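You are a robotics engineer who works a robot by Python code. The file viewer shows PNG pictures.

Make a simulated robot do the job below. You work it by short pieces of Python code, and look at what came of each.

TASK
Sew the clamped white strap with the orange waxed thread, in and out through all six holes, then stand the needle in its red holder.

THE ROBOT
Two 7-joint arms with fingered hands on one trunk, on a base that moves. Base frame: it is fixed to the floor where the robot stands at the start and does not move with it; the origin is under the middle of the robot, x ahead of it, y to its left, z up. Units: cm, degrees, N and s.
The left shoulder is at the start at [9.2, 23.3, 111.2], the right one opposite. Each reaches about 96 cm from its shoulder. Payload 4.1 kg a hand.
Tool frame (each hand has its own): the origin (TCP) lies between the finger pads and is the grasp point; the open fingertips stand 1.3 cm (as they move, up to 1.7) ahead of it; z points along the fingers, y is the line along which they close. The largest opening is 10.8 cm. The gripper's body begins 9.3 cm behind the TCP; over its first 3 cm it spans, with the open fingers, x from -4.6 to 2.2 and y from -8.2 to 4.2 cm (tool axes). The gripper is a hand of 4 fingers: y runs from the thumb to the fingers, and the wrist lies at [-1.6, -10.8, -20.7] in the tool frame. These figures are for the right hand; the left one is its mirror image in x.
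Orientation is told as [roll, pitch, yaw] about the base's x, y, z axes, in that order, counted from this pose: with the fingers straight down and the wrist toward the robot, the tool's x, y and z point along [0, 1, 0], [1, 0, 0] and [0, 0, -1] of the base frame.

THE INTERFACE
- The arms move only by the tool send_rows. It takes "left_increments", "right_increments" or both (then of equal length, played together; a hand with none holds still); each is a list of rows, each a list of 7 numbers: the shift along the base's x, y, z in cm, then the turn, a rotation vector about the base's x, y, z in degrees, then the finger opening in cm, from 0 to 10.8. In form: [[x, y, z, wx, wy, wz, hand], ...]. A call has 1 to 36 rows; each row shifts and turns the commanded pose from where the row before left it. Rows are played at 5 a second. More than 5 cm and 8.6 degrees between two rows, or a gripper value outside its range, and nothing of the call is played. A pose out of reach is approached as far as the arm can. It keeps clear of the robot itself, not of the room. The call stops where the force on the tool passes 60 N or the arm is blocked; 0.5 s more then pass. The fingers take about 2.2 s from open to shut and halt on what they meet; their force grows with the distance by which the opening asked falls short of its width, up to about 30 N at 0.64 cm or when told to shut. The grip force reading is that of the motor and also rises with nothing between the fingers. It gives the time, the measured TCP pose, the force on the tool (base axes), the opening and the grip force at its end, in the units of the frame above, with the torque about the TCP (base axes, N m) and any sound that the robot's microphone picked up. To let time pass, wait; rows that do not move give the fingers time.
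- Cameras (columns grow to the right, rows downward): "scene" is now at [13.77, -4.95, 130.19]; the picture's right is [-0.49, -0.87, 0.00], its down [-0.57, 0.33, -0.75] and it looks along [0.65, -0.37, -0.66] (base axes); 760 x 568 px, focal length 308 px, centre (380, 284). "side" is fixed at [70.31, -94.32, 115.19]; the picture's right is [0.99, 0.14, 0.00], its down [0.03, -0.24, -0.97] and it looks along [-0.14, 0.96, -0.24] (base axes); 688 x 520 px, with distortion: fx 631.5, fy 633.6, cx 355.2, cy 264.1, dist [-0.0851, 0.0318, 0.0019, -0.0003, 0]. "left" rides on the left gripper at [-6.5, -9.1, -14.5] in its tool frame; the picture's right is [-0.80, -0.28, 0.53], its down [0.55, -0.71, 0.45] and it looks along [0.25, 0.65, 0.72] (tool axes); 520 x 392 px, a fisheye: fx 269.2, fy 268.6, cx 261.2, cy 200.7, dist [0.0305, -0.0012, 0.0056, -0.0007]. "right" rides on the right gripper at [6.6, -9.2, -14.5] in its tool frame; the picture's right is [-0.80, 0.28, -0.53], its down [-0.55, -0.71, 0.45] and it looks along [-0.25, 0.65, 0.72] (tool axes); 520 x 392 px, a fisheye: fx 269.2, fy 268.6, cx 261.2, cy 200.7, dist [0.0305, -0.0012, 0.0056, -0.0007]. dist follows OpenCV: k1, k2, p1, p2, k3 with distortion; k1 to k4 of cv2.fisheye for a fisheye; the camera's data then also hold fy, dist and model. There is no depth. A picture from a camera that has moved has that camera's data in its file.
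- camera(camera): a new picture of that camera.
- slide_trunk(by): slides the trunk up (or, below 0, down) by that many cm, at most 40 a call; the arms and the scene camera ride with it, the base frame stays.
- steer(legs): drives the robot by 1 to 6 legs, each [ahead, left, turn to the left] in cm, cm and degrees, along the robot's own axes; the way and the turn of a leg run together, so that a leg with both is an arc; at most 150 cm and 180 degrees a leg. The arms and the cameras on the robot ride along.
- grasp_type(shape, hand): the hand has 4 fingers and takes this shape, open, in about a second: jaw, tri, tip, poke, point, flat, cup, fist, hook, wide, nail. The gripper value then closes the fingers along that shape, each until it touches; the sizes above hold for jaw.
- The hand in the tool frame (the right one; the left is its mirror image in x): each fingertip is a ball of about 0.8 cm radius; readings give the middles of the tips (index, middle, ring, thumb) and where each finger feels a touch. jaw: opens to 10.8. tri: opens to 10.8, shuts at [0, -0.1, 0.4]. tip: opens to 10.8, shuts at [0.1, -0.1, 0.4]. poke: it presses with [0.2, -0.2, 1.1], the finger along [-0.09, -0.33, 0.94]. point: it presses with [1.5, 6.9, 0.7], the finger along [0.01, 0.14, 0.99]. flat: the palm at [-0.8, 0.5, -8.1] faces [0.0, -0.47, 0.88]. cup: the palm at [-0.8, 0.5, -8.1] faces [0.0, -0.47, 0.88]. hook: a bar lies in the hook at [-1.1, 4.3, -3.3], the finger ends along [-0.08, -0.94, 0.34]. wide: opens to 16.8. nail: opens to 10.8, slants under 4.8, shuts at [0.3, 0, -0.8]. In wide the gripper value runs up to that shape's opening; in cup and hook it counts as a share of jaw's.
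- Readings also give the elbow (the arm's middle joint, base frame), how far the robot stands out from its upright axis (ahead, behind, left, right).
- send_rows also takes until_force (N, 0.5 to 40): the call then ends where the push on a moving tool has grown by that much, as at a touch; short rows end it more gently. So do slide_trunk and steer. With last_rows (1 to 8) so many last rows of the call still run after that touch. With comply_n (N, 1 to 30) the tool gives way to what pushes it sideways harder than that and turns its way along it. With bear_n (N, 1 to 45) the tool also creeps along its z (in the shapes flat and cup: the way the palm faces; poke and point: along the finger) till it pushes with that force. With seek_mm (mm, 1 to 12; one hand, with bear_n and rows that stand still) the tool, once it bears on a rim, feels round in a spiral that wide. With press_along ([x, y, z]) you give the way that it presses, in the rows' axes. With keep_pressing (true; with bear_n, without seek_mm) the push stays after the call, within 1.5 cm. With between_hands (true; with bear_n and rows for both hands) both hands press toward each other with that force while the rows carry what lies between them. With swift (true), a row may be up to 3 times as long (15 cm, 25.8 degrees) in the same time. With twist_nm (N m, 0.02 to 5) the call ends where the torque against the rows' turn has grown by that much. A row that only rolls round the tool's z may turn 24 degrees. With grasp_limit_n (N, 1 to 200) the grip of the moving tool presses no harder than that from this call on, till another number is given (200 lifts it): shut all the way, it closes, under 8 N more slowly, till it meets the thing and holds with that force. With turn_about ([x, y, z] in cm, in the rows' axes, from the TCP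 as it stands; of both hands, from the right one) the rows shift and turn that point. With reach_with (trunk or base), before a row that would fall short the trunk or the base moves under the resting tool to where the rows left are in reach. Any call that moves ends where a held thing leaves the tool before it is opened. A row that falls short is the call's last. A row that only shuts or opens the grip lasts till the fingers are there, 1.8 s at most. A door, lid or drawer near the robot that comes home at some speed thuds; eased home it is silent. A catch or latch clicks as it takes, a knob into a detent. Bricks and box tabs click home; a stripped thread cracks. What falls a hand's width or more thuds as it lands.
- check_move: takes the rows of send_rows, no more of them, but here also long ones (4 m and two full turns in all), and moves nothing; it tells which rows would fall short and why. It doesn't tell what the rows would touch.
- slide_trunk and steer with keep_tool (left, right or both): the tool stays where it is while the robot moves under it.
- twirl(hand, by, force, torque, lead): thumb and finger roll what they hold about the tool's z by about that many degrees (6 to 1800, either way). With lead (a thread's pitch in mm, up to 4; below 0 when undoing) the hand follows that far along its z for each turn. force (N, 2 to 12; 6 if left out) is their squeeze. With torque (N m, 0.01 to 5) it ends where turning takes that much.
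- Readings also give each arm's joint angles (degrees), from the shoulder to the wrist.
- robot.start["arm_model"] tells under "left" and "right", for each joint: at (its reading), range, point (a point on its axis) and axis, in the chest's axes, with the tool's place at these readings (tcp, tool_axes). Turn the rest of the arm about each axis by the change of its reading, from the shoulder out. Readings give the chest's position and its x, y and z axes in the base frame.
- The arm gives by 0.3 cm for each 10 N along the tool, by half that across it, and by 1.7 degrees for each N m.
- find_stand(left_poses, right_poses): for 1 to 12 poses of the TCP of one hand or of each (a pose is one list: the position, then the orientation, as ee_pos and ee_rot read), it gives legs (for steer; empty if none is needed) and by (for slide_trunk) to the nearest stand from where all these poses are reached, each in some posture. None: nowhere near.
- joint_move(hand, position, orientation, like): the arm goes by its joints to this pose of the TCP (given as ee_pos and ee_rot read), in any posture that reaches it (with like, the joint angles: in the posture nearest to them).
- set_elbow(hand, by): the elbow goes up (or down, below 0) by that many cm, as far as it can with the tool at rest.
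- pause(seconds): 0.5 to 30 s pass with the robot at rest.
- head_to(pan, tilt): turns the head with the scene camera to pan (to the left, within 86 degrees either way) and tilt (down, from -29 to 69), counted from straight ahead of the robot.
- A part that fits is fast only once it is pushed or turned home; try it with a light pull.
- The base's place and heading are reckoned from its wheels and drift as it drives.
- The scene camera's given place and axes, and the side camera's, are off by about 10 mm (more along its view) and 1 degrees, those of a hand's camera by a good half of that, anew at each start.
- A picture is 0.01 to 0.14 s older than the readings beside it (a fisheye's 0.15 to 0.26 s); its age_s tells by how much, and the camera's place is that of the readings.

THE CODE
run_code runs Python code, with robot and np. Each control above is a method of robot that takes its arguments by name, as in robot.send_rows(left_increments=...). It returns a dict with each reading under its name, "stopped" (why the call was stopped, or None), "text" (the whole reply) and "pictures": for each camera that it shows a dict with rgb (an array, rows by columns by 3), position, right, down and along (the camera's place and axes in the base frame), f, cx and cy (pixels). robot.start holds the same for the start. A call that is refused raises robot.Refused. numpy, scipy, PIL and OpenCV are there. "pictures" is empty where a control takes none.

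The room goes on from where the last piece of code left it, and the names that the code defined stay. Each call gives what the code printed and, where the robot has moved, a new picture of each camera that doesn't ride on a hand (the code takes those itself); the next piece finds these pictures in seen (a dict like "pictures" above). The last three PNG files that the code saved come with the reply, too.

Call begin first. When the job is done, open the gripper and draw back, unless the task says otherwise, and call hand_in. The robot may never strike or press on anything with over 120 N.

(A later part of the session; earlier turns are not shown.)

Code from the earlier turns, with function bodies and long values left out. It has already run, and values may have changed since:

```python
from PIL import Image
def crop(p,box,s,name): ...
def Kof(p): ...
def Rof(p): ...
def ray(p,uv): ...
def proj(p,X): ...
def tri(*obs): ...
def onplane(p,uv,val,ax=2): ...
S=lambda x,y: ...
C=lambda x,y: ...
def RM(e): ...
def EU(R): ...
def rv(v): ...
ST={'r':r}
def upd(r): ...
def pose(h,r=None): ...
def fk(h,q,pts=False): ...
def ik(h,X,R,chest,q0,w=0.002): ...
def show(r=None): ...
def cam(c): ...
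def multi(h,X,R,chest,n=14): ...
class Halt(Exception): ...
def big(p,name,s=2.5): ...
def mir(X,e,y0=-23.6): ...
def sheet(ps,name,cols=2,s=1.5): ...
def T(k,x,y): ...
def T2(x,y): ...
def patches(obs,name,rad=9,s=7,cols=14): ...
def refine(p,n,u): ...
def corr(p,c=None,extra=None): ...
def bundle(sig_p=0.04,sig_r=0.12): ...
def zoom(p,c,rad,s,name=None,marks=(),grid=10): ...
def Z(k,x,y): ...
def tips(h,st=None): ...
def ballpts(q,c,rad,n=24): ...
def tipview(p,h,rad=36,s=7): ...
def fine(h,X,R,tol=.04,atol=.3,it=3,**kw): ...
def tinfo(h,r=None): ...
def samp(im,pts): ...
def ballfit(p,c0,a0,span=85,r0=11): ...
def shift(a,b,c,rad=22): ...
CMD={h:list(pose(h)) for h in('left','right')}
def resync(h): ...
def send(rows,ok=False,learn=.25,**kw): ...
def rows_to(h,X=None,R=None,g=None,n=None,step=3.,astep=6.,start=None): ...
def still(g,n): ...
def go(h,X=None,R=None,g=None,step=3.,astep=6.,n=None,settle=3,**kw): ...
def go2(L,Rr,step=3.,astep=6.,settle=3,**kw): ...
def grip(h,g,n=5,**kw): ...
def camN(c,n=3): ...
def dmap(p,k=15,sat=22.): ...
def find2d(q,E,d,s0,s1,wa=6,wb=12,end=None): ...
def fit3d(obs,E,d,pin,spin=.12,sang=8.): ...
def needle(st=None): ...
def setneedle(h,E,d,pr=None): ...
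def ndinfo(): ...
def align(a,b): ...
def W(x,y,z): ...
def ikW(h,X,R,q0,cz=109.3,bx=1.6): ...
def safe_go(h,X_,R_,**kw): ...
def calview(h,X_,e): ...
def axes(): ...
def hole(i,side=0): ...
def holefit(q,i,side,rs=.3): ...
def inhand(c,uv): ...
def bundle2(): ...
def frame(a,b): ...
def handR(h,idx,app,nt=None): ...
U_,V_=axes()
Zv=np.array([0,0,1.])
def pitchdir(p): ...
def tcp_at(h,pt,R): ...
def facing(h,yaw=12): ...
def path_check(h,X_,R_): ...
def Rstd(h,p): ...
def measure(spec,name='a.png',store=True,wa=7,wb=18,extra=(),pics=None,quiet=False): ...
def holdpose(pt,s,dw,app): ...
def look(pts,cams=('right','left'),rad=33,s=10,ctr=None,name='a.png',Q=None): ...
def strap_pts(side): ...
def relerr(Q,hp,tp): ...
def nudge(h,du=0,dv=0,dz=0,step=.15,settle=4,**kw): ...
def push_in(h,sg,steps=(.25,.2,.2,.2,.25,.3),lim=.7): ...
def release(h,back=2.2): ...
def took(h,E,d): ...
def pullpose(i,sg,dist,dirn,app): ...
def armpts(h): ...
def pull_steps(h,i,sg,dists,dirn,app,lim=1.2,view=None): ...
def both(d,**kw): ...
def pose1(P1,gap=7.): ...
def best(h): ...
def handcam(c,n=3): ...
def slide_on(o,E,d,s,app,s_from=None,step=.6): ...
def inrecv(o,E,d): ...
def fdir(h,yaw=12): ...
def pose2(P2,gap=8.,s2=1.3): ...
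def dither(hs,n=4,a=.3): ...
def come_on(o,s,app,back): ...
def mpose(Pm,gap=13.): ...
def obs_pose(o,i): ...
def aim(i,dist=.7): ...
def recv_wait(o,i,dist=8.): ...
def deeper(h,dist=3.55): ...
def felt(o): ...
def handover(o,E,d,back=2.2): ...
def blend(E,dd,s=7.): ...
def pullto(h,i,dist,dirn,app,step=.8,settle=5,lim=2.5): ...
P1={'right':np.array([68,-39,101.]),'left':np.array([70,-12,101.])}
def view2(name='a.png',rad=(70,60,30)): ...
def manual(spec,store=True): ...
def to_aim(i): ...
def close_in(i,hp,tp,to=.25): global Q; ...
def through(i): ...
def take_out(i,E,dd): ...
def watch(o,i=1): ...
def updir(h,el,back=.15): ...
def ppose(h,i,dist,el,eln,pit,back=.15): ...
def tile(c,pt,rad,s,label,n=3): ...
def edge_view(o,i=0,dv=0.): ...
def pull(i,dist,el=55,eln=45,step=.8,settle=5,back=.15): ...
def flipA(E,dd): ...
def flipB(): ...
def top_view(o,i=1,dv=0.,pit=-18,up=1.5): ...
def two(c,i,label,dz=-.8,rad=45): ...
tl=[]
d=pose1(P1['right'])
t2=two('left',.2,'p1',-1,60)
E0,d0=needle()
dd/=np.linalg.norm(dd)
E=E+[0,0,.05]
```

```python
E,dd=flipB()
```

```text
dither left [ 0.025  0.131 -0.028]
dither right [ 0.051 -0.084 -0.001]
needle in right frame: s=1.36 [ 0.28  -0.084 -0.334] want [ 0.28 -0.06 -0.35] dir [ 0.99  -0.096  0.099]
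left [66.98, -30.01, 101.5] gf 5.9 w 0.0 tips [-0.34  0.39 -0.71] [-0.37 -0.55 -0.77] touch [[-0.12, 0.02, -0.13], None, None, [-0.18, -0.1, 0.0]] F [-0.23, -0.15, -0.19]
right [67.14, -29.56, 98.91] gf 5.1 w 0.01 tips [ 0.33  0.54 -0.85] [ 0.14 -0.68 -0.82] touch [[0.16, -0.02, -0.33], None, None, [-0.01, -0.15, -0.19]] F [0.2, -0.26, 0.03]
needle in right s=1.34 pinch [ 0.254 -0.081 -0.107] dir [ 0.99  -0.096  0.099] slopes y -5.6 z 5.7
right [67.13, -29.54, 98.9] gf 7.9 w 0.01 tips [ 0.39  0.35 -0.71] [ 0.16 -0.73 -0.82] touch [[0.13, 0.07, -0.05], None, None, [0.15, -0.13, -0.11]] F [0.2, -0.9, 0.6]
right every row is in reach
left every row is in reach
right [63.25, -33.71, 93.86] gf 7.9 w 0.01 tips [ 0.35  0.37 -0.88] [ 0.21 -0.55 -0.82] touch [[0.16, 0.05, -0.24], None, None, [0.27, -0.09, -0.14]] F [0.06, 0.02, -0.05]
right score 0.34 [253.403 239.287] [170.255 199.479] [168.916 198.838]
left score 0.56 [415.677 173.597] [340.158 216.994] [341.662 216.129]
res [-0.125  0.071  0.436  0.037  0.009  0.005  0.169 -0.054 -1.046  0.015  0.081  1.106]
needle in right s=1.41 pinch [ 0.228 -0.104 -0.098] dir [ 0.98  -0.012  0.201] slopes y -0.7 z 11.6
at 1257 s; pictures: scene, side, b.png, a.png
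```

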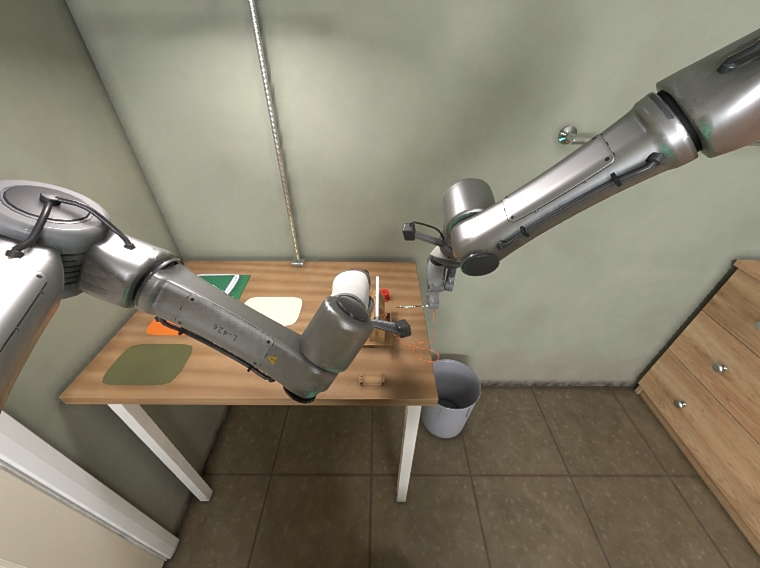

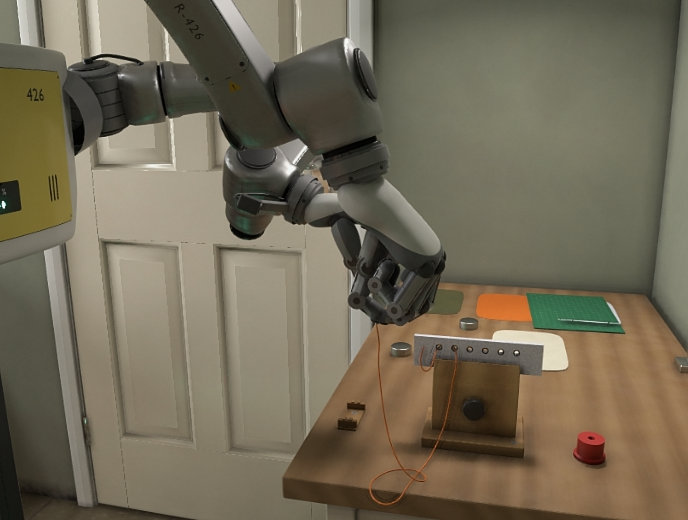

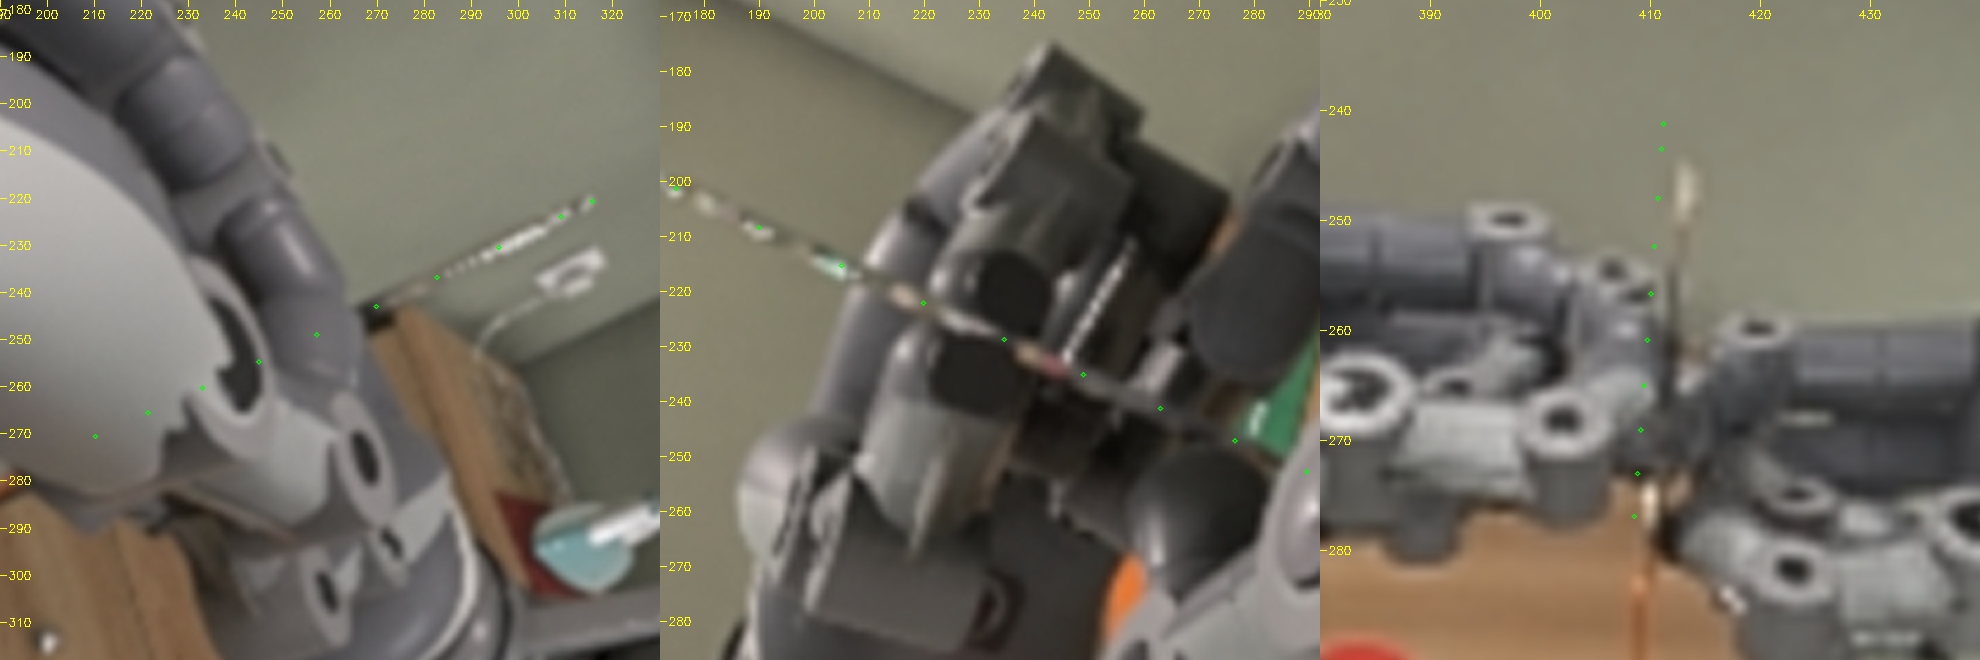

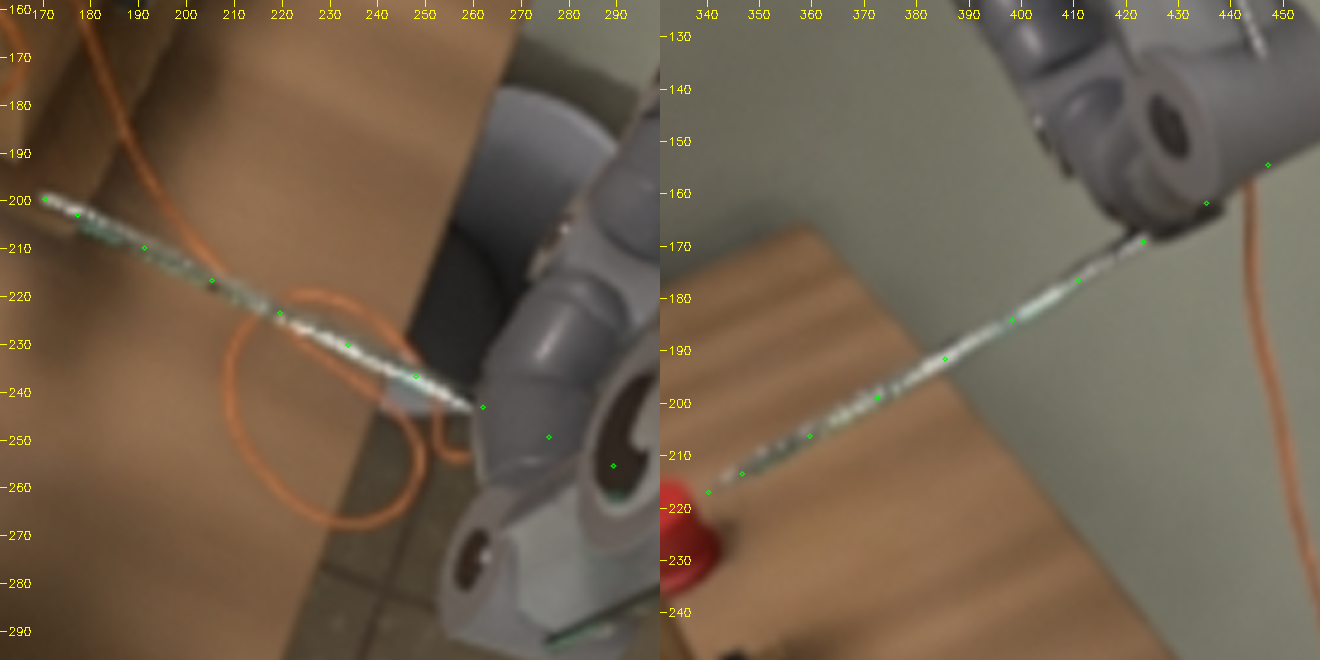

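```python
show()
z=ST['r']['right_elbow'][2]
if z>122:
    r=upd(robot.set_elbow(hand='right',by=-(z-116))); show(); print(pose('right')[0]-CMD['right'][0]); dither(['right'],2); tinfo('right')
i=2; Q=to_aim(i); show()
```

```text
t 1256.5 stopped None
  left [64.15, -20.32, 93.64] [-9.0, -27.3, 1.7] F [0.2, -0.3, -0.3] w 1.2 gf 0.1 nail q [88.4, 44.0, -107.6, 127.3, 10.7, -87.1, 131.0] elb [48.47, 15.28, 119.36]
  right [63.25, -33.71, 93.86] [4.1, 18.2, -10.9] F [-0.2, 0.8, 0.0] w 0.01 gf 7.9 nail q [120.9, 44.4, -129.9, 113.5, 87.4, -37.1, 97.4] elb [38.34, -54.85, 138.21]
t 1258.4 stopped None
  left [64.17, -20.36, 93.68] [-9.1, -27.4, 1.7] F [0.0, 0.5, -0.3] w 1.2 gf 0.0 nail q [88.7, 44.2, -107.3, 127.6, 11.0, -87.1, 130.9] elb [48.31, 15.33, 119.11]
  right [63.25, -33.94, 93.79] [4.1, 18.2, -11.0] F [-0.4, 0.2, -0.6] w 0.01 gf 7.9 nail q [78.4, 51.1, -71.9, 113.4, 70.4, -82.7, 88.1] elb [40.04, -65.29, 116.37]
[ 0.195 -0.184 -0.068]
dither right [ 0.194 -0.003 -0.114]
right [63.26, -33.68, 93.73] gf 7.8 w 0.01 tips [ 0.35  0.37 -0.88] [ 0.21 -0.55 -0.82] touch [[0.19, 0.01, -0.18], None, None, [0.24, -0.06, -0.05]] F [-0.18, -0.23, -0.08]
left every row is in reach
right every row is in reach
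right [72.23, -31.7, 87.26] gf 7.9 w 0.01 tips [ 0.35  0.37 -0.88] [ 0.21 -0.55 -0.82] touch [[0.17, 0.01, -0.08], None, None, [0.09, -0.12, -0.12]] F [0.08, -0.34, 0.03]
{'right': [[160.4, 194.3], [170.3, 199.5]], 'left': [[303.4, 267.1], [312.1, 263.7]]}
t 1270.1 stopped None
  left [71.22, -21.42, 90.8] [-10.9, -43.7, 3.0] F [-0.1, -0.4, 0.7] w 1.21 gf 0.0 nail q [83.3, 37.3, -113.7, 109.7, -8.7, -87.3, 137.1] elb [49.24, 12.47, 114.64]
  right [72.23, -31.7, 87.26] [11.2, 12.1, -5.4] F [1.1, -0.1, -0.4] w 0.01 gf 7.9 nail q [71.8, 42.7, -72.9, 96.2, 59.5, -67.2, 78.5] elb [41.7, -61.94, 110.5]
at 1270 s; pictures: scene, side, a.png
```

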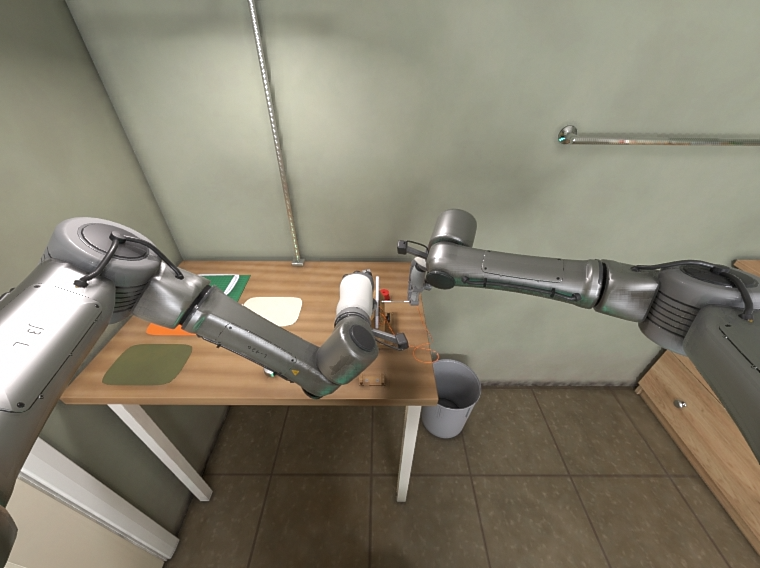

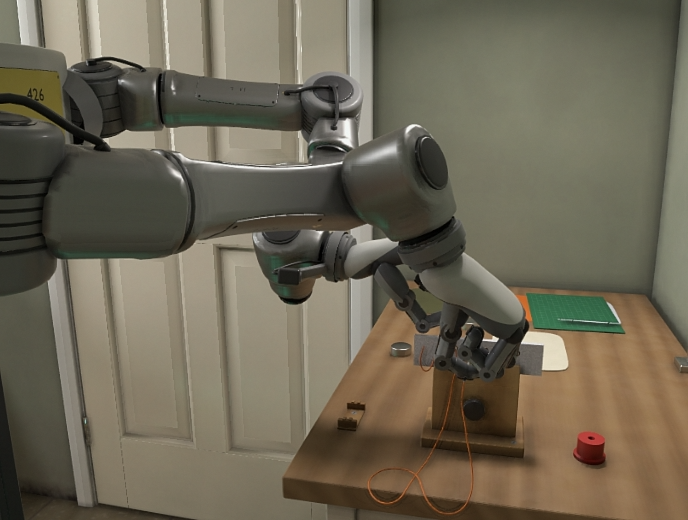

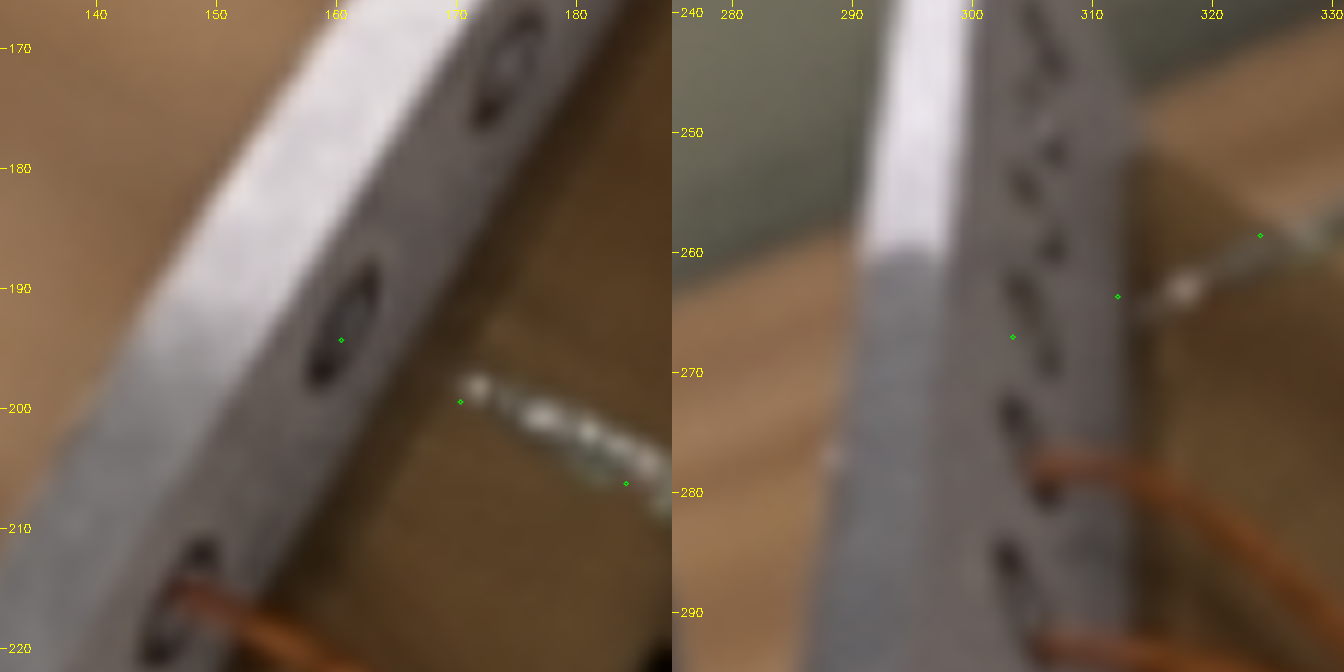

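```python
close_in(i,{'right':(160.7,193.2),'left':(305.2,266.2)},{'right':(170.6,197.9),'left':(313.7,265.3)})
```

```text
hole [ 72.888 -23.651  87.391] [0.083 0.083] tip [ 72.947 -24.296  87.125] [0.055 0.055] tip-hole UVZ [ 0.113 -0.638 -0.265]
at 1272 s; pictures: scene, side, a.png
```

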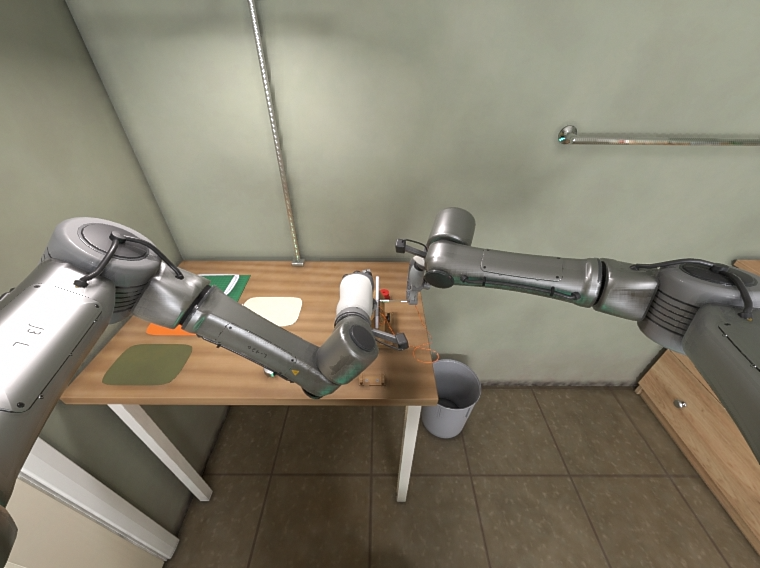

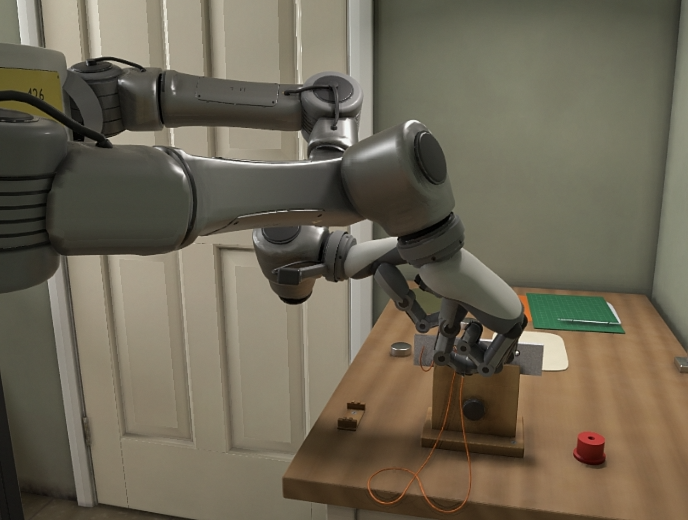

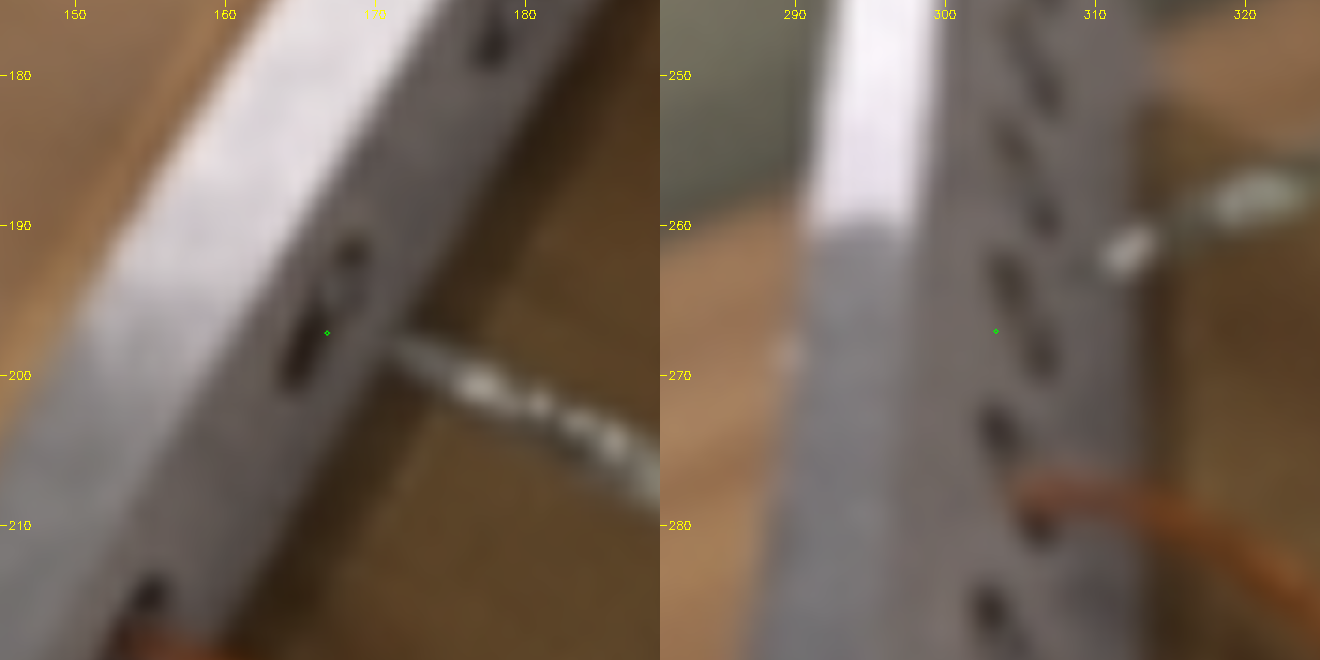

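```python
nudge('right',0,0,-.07,settle=2)
E,dd,ok=through(i)
if ok: Q=take_out(i,E,dd)
```

```text
in 0.25 F UVZ [-0.336  0.664 -0.26 ]
in 0.45 F UVZ [-0.077  0.445 -0.25 ]
in 0.65 F UVZ [-0.418  0.075 -0.33 ]
in 0.85 F UVZ [-0.068  0.095 -0.59 ]
in 1.10 F UVZ [ 0.415  0.316 -0.23 ]
in 1.40 F UVZ [-0.292  0.247 -0.27 ]
right [72.48, -26.08, 87.49] gf 8.1 w 0.01 tips [ 0.42  0.31 -0.71] [ 0.21 -0.55 -0.82] touch [[0.31, 0.03, -0.25], None, None, [0.17, -0.08, -0.15]] F [0.13, 0.07, 0.15]
left score 0.47 [354.944 201.757] [312.537 222.139] [312.733 222.045]
right score 0.54 [215.362 218.962] [176.55  197.909] None
res [-0.523  0.088  0.388  0.012  0.008  0.024  0.318 -0.171  0.004  0.227 -0.13 ]
meas-pred [ 0.281 -0.283 -0.225] angle 3.8
at 1290 s; pictures: scene, side, b.png
```

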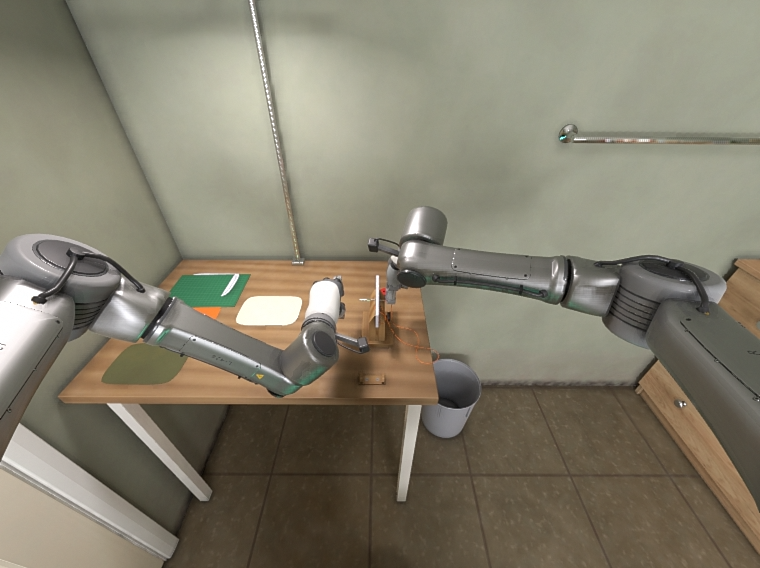

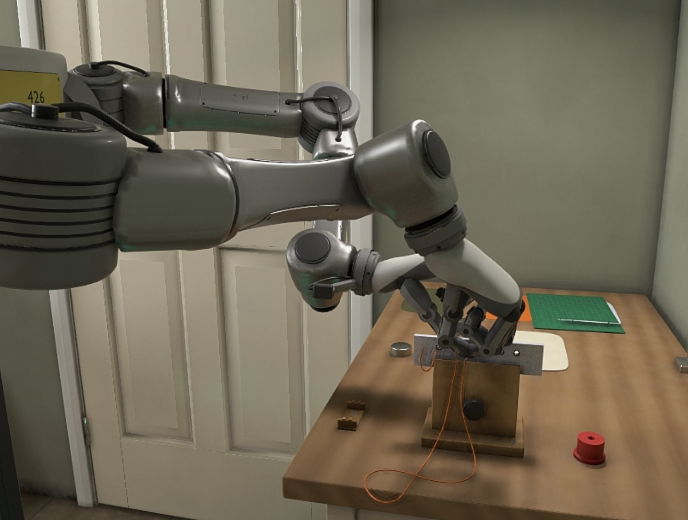

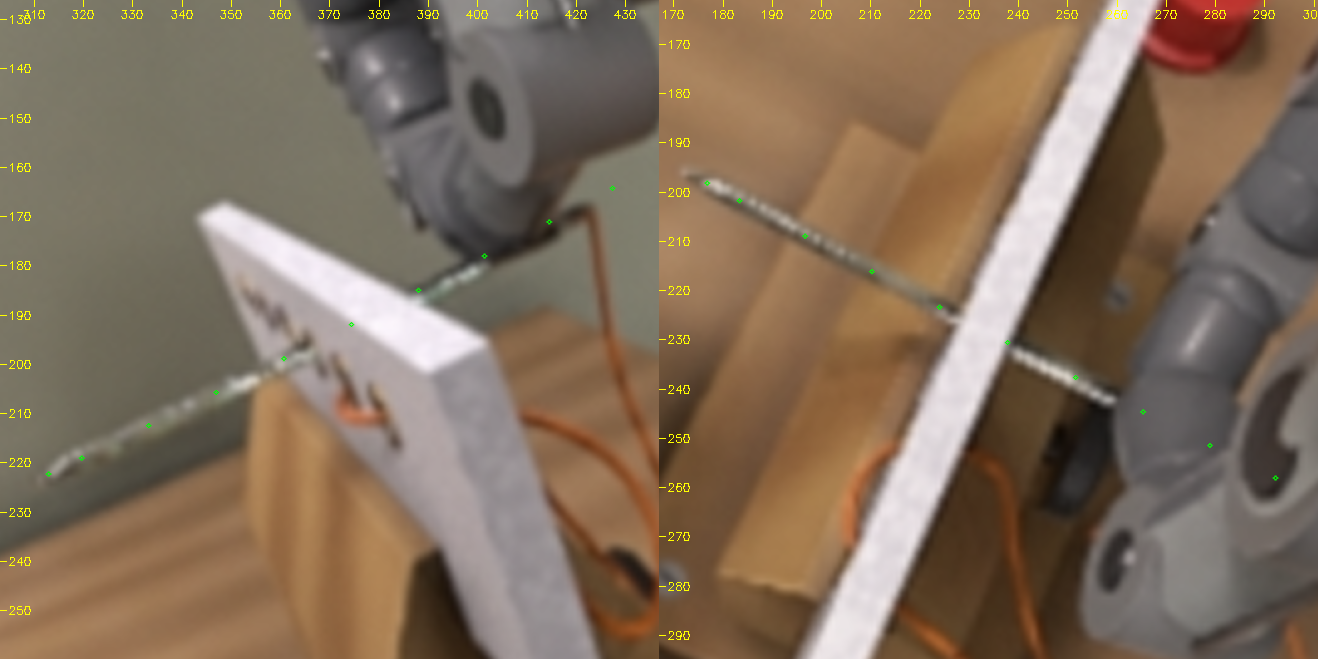

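```python
E,dd=manual([('left',(423,168.3),(311,223.2),(310.3,223.6),8.5),('right',(259,242.3),(172,195.6),(171.7,195.5),8.5)])
print(E+dd*((hole(i)-E)@dd)-hole(i))
Q=take_out(i,E,dd)
```

```text
res [-1.166  0.184  0.612  0.003  0.001 -0.002  0.263  0.118  0.937  0.136 -0.    -0.939]
needle in right s=1.36 pinch [ 0.202 -0.105  0.02 ] dir [0.976 0.052 0.212] slopes y 3.1 z 12.2
[0.002 0.001 0.043]
needle in left frame: s=7.01 [-0.28  -0.062 -0.352] want [-0.28 -0.06 -0.35] dir [ 0.99   0.099 -0.099]
left [73.58, -20.08, 87.13] gf 8.2 w 0.02 tips [-0.25  0.68 -0.73] [-0.25 -0.67 -0.89] touch [[-0.18, 0.11, -0.15], None, None, [-0.06, 0.06, -0.18]] F [-0.09, 0.23, 0.23]
needle in left s=7.04 pinch [-0.257 -0.06  -0.125] dir [ 0.99   0.099 -0.099] slopes y 5.7 z -5.7
left [73.59, -20.09, 87.12] gf 8.3 w 0.02 tips [-0.29  0.47 -0.77] [-0.25 -0.67 -0.89] touch [[-0.1, 0.12, -0.26], None, None, [-0.21, 0.0, -0.23]] F [-0.9, -0.5, -0.1]
left [74.21, -13.5, 87.04] gf 8.2 w 0.02 tips [-0.29  0.47 -0.77] [-0.25 -0.67 -0.89] touch [[-0.11, 0.03, -0.27], None, None, [-0.22, -0.01, -0.08]] F [0.03, -0.11, 0.2]
at 1305 s; pictures: scene, side, a.png
```

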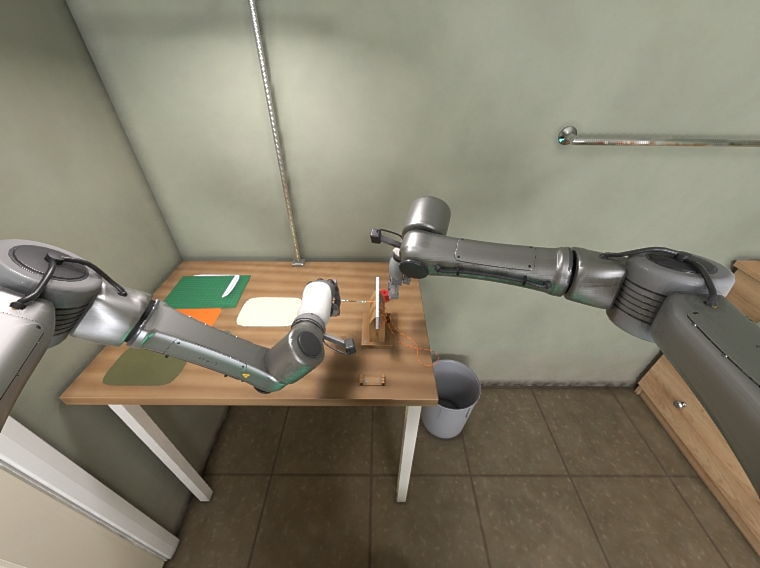

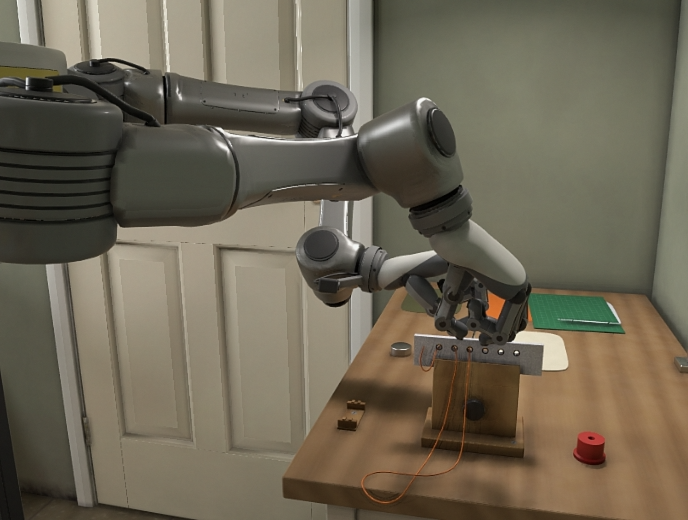

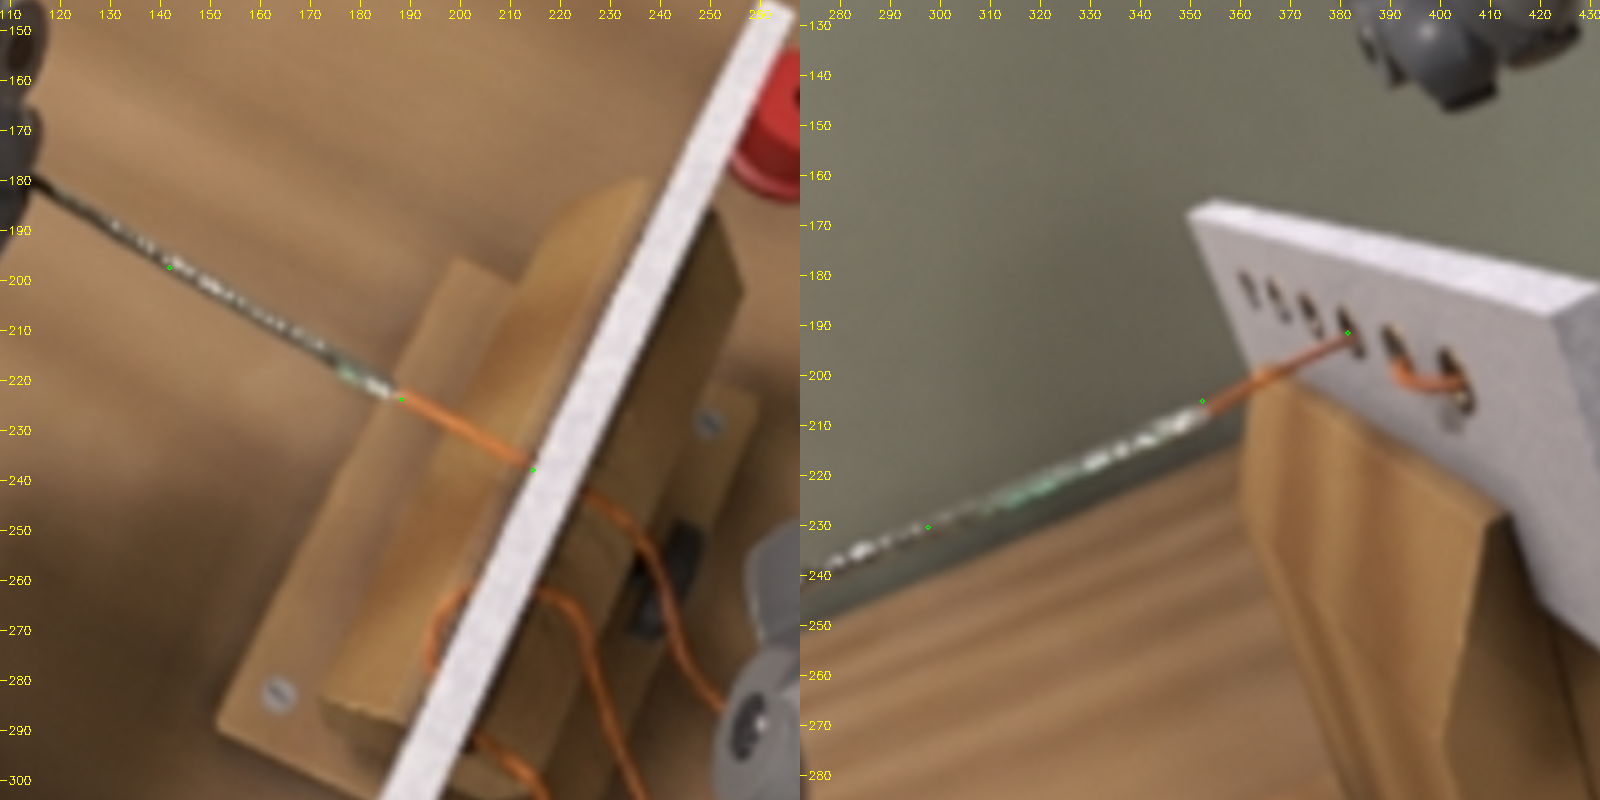

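```python
go('right',CMD['right'][0]-4*V_+2*Zv,None,step=1.2,settle=0)
X,R=top_view('right',1,-1.5,-22,4); print(X); path_check('right',X,R); go('right',X,R,step=1.2,astep=4)
def two(c,i,label,dz=-.8,rad=45,srad=30):
    pt=hole(i)+dz*Zv
    a=tile(c,pt,rad,480/2/rad,label); b=tile('side',pt,srad,240/srad,label,4); return np.vstack([a[:480,:480],b[:480,:480]])
tl=[]
for dist,el,eln in((10,10,8),(20,35,28),(28,55,45),(36,60,45),(42,62,45)):
    T_=pull(2,dist,el,eln); print(dist,'T %.2f'%T_,ST['r']['left_elbow'])
    if dist>15: tl.append(two('right',1,dist,-5,80,80))
    if T_>.6: break
sheet(tl,'a.png',4,1); tinfo('left')
```

```text
[ 70.601 -30.509  91.07 ]
right every row is in reach
10 T -0.28 [45.17, 23.2, 116.57]
20 T 0.09 [41.12, 27.38, 124.39]
28 T 0.16 [38.46, 27.21, 132.07]
36 T -0.07 [33.76, 29.91, 134.95]
42 T 0.08 [29.52, 31.68, 136.61]
left [66.91, 2.41, 129.02] gf 8.0 w 0.02 tips [-0.42  0.51 -0.7 ] [-0.41 -0.44 -0.87] touch [[-0.21, 0.07, -0.22], None, None, [-0.26, -0.03, -0.12]] F [0.05, 0.02, -0.1]
at 1327 s; pictures: scene, side, a.png
```

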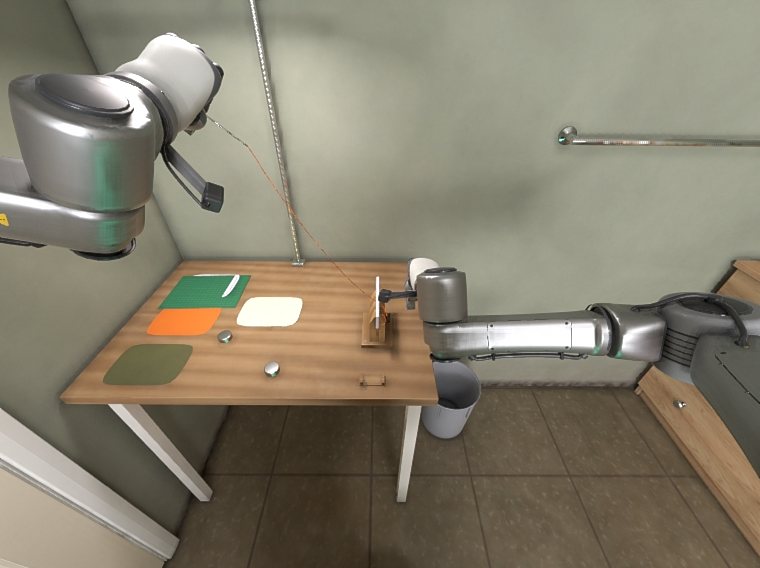

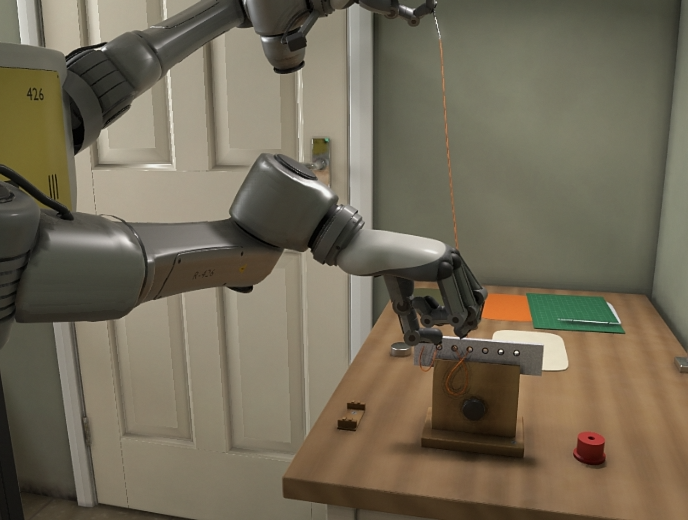

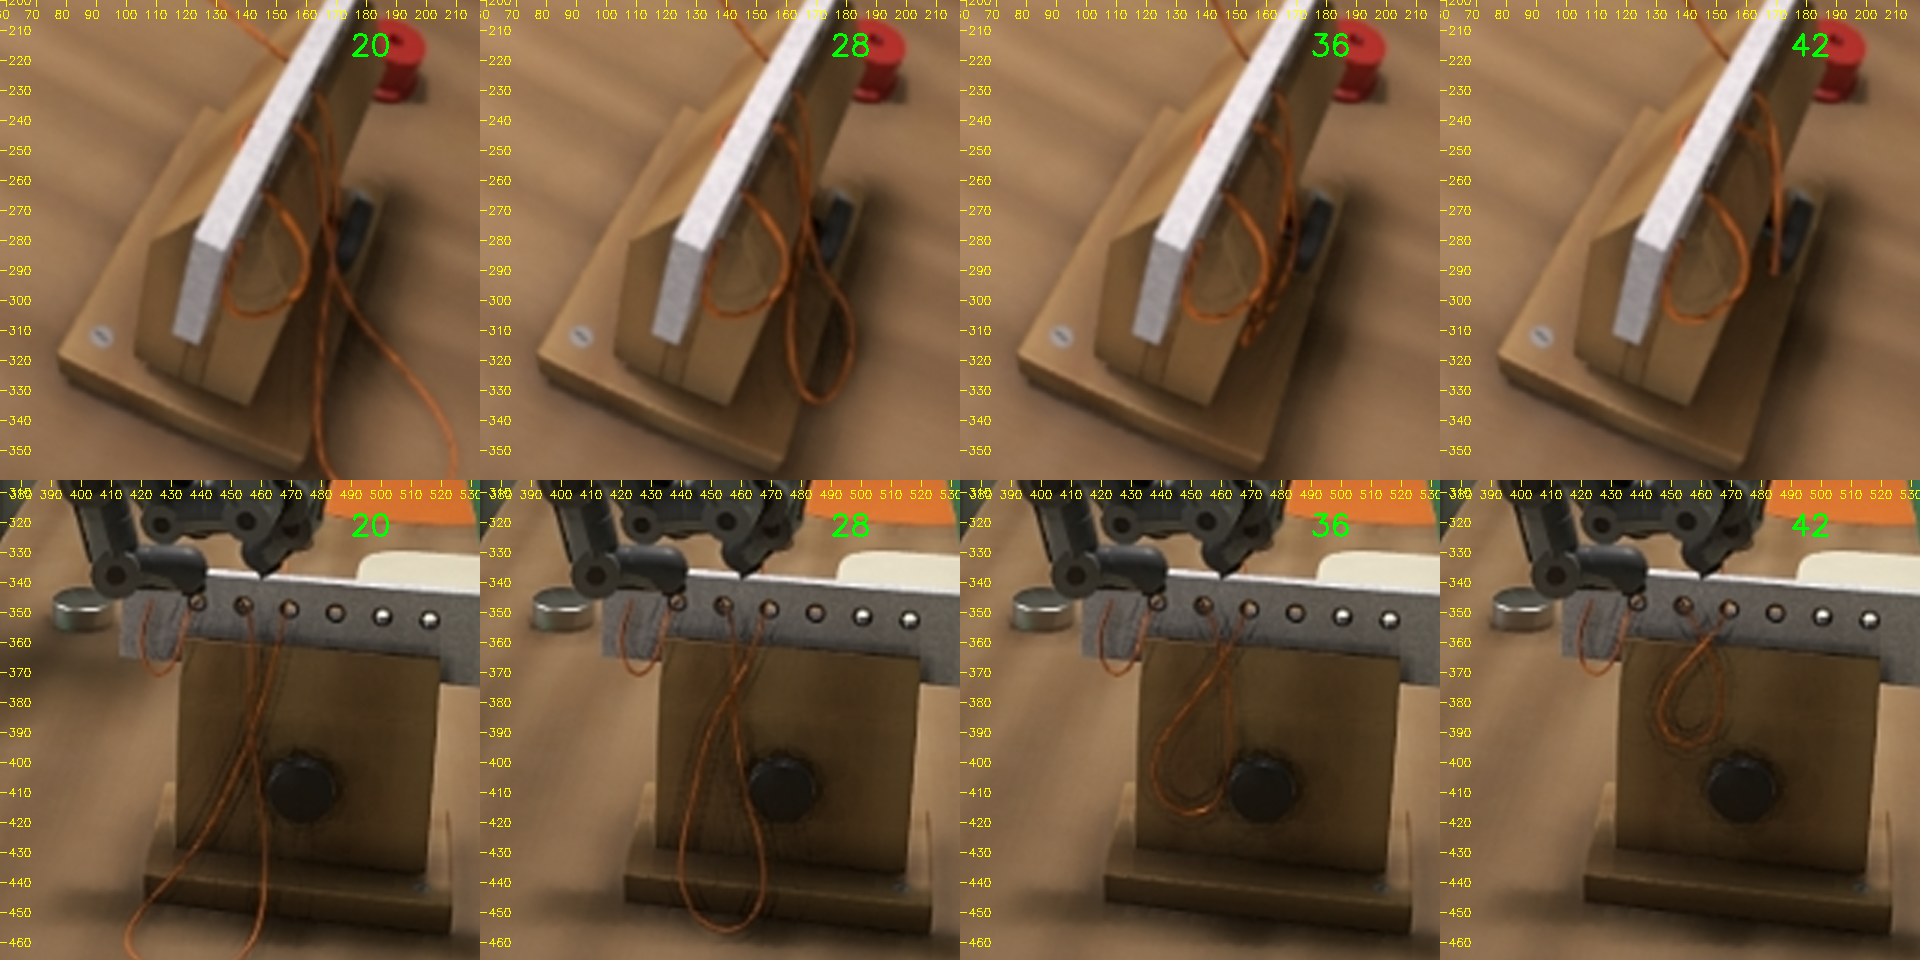

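```python
tl=[]
for dist in(45,47,49,51):
    T_=pull(2,dist,62,45,step=.3,settle=8); print(dist,'T %.2f'%T_,ST['r']['left_elbow']); tl.append(two('right',.7,dist,-1.2,45,36))
    if T_>.6: break
sheet(tl,'a.png',4,1); tinfo('left')
```

```text
45 T 0.14 [28.15, 32.63, 136.48]
47 T -0.06 [26.61, 33.56, 136.34]
49 T -0.17 [25.46, 34.09, 136.35]
51 T 0.11 [24.38, 34.71, 136.44]
left [65.8, 6.58, 136.97] gf 8.2 w 0.02 tips [-0.42  0.51 -0.7 ] [-0.41 -0.44 -0.87] touch [[-0.19, 0.02, -0.19], None, None, [-0.25, -0.02, -0.14]] F [-0.07, 0.02, -0.15]
at 1341 s; pictures: scene, side, a.png
```

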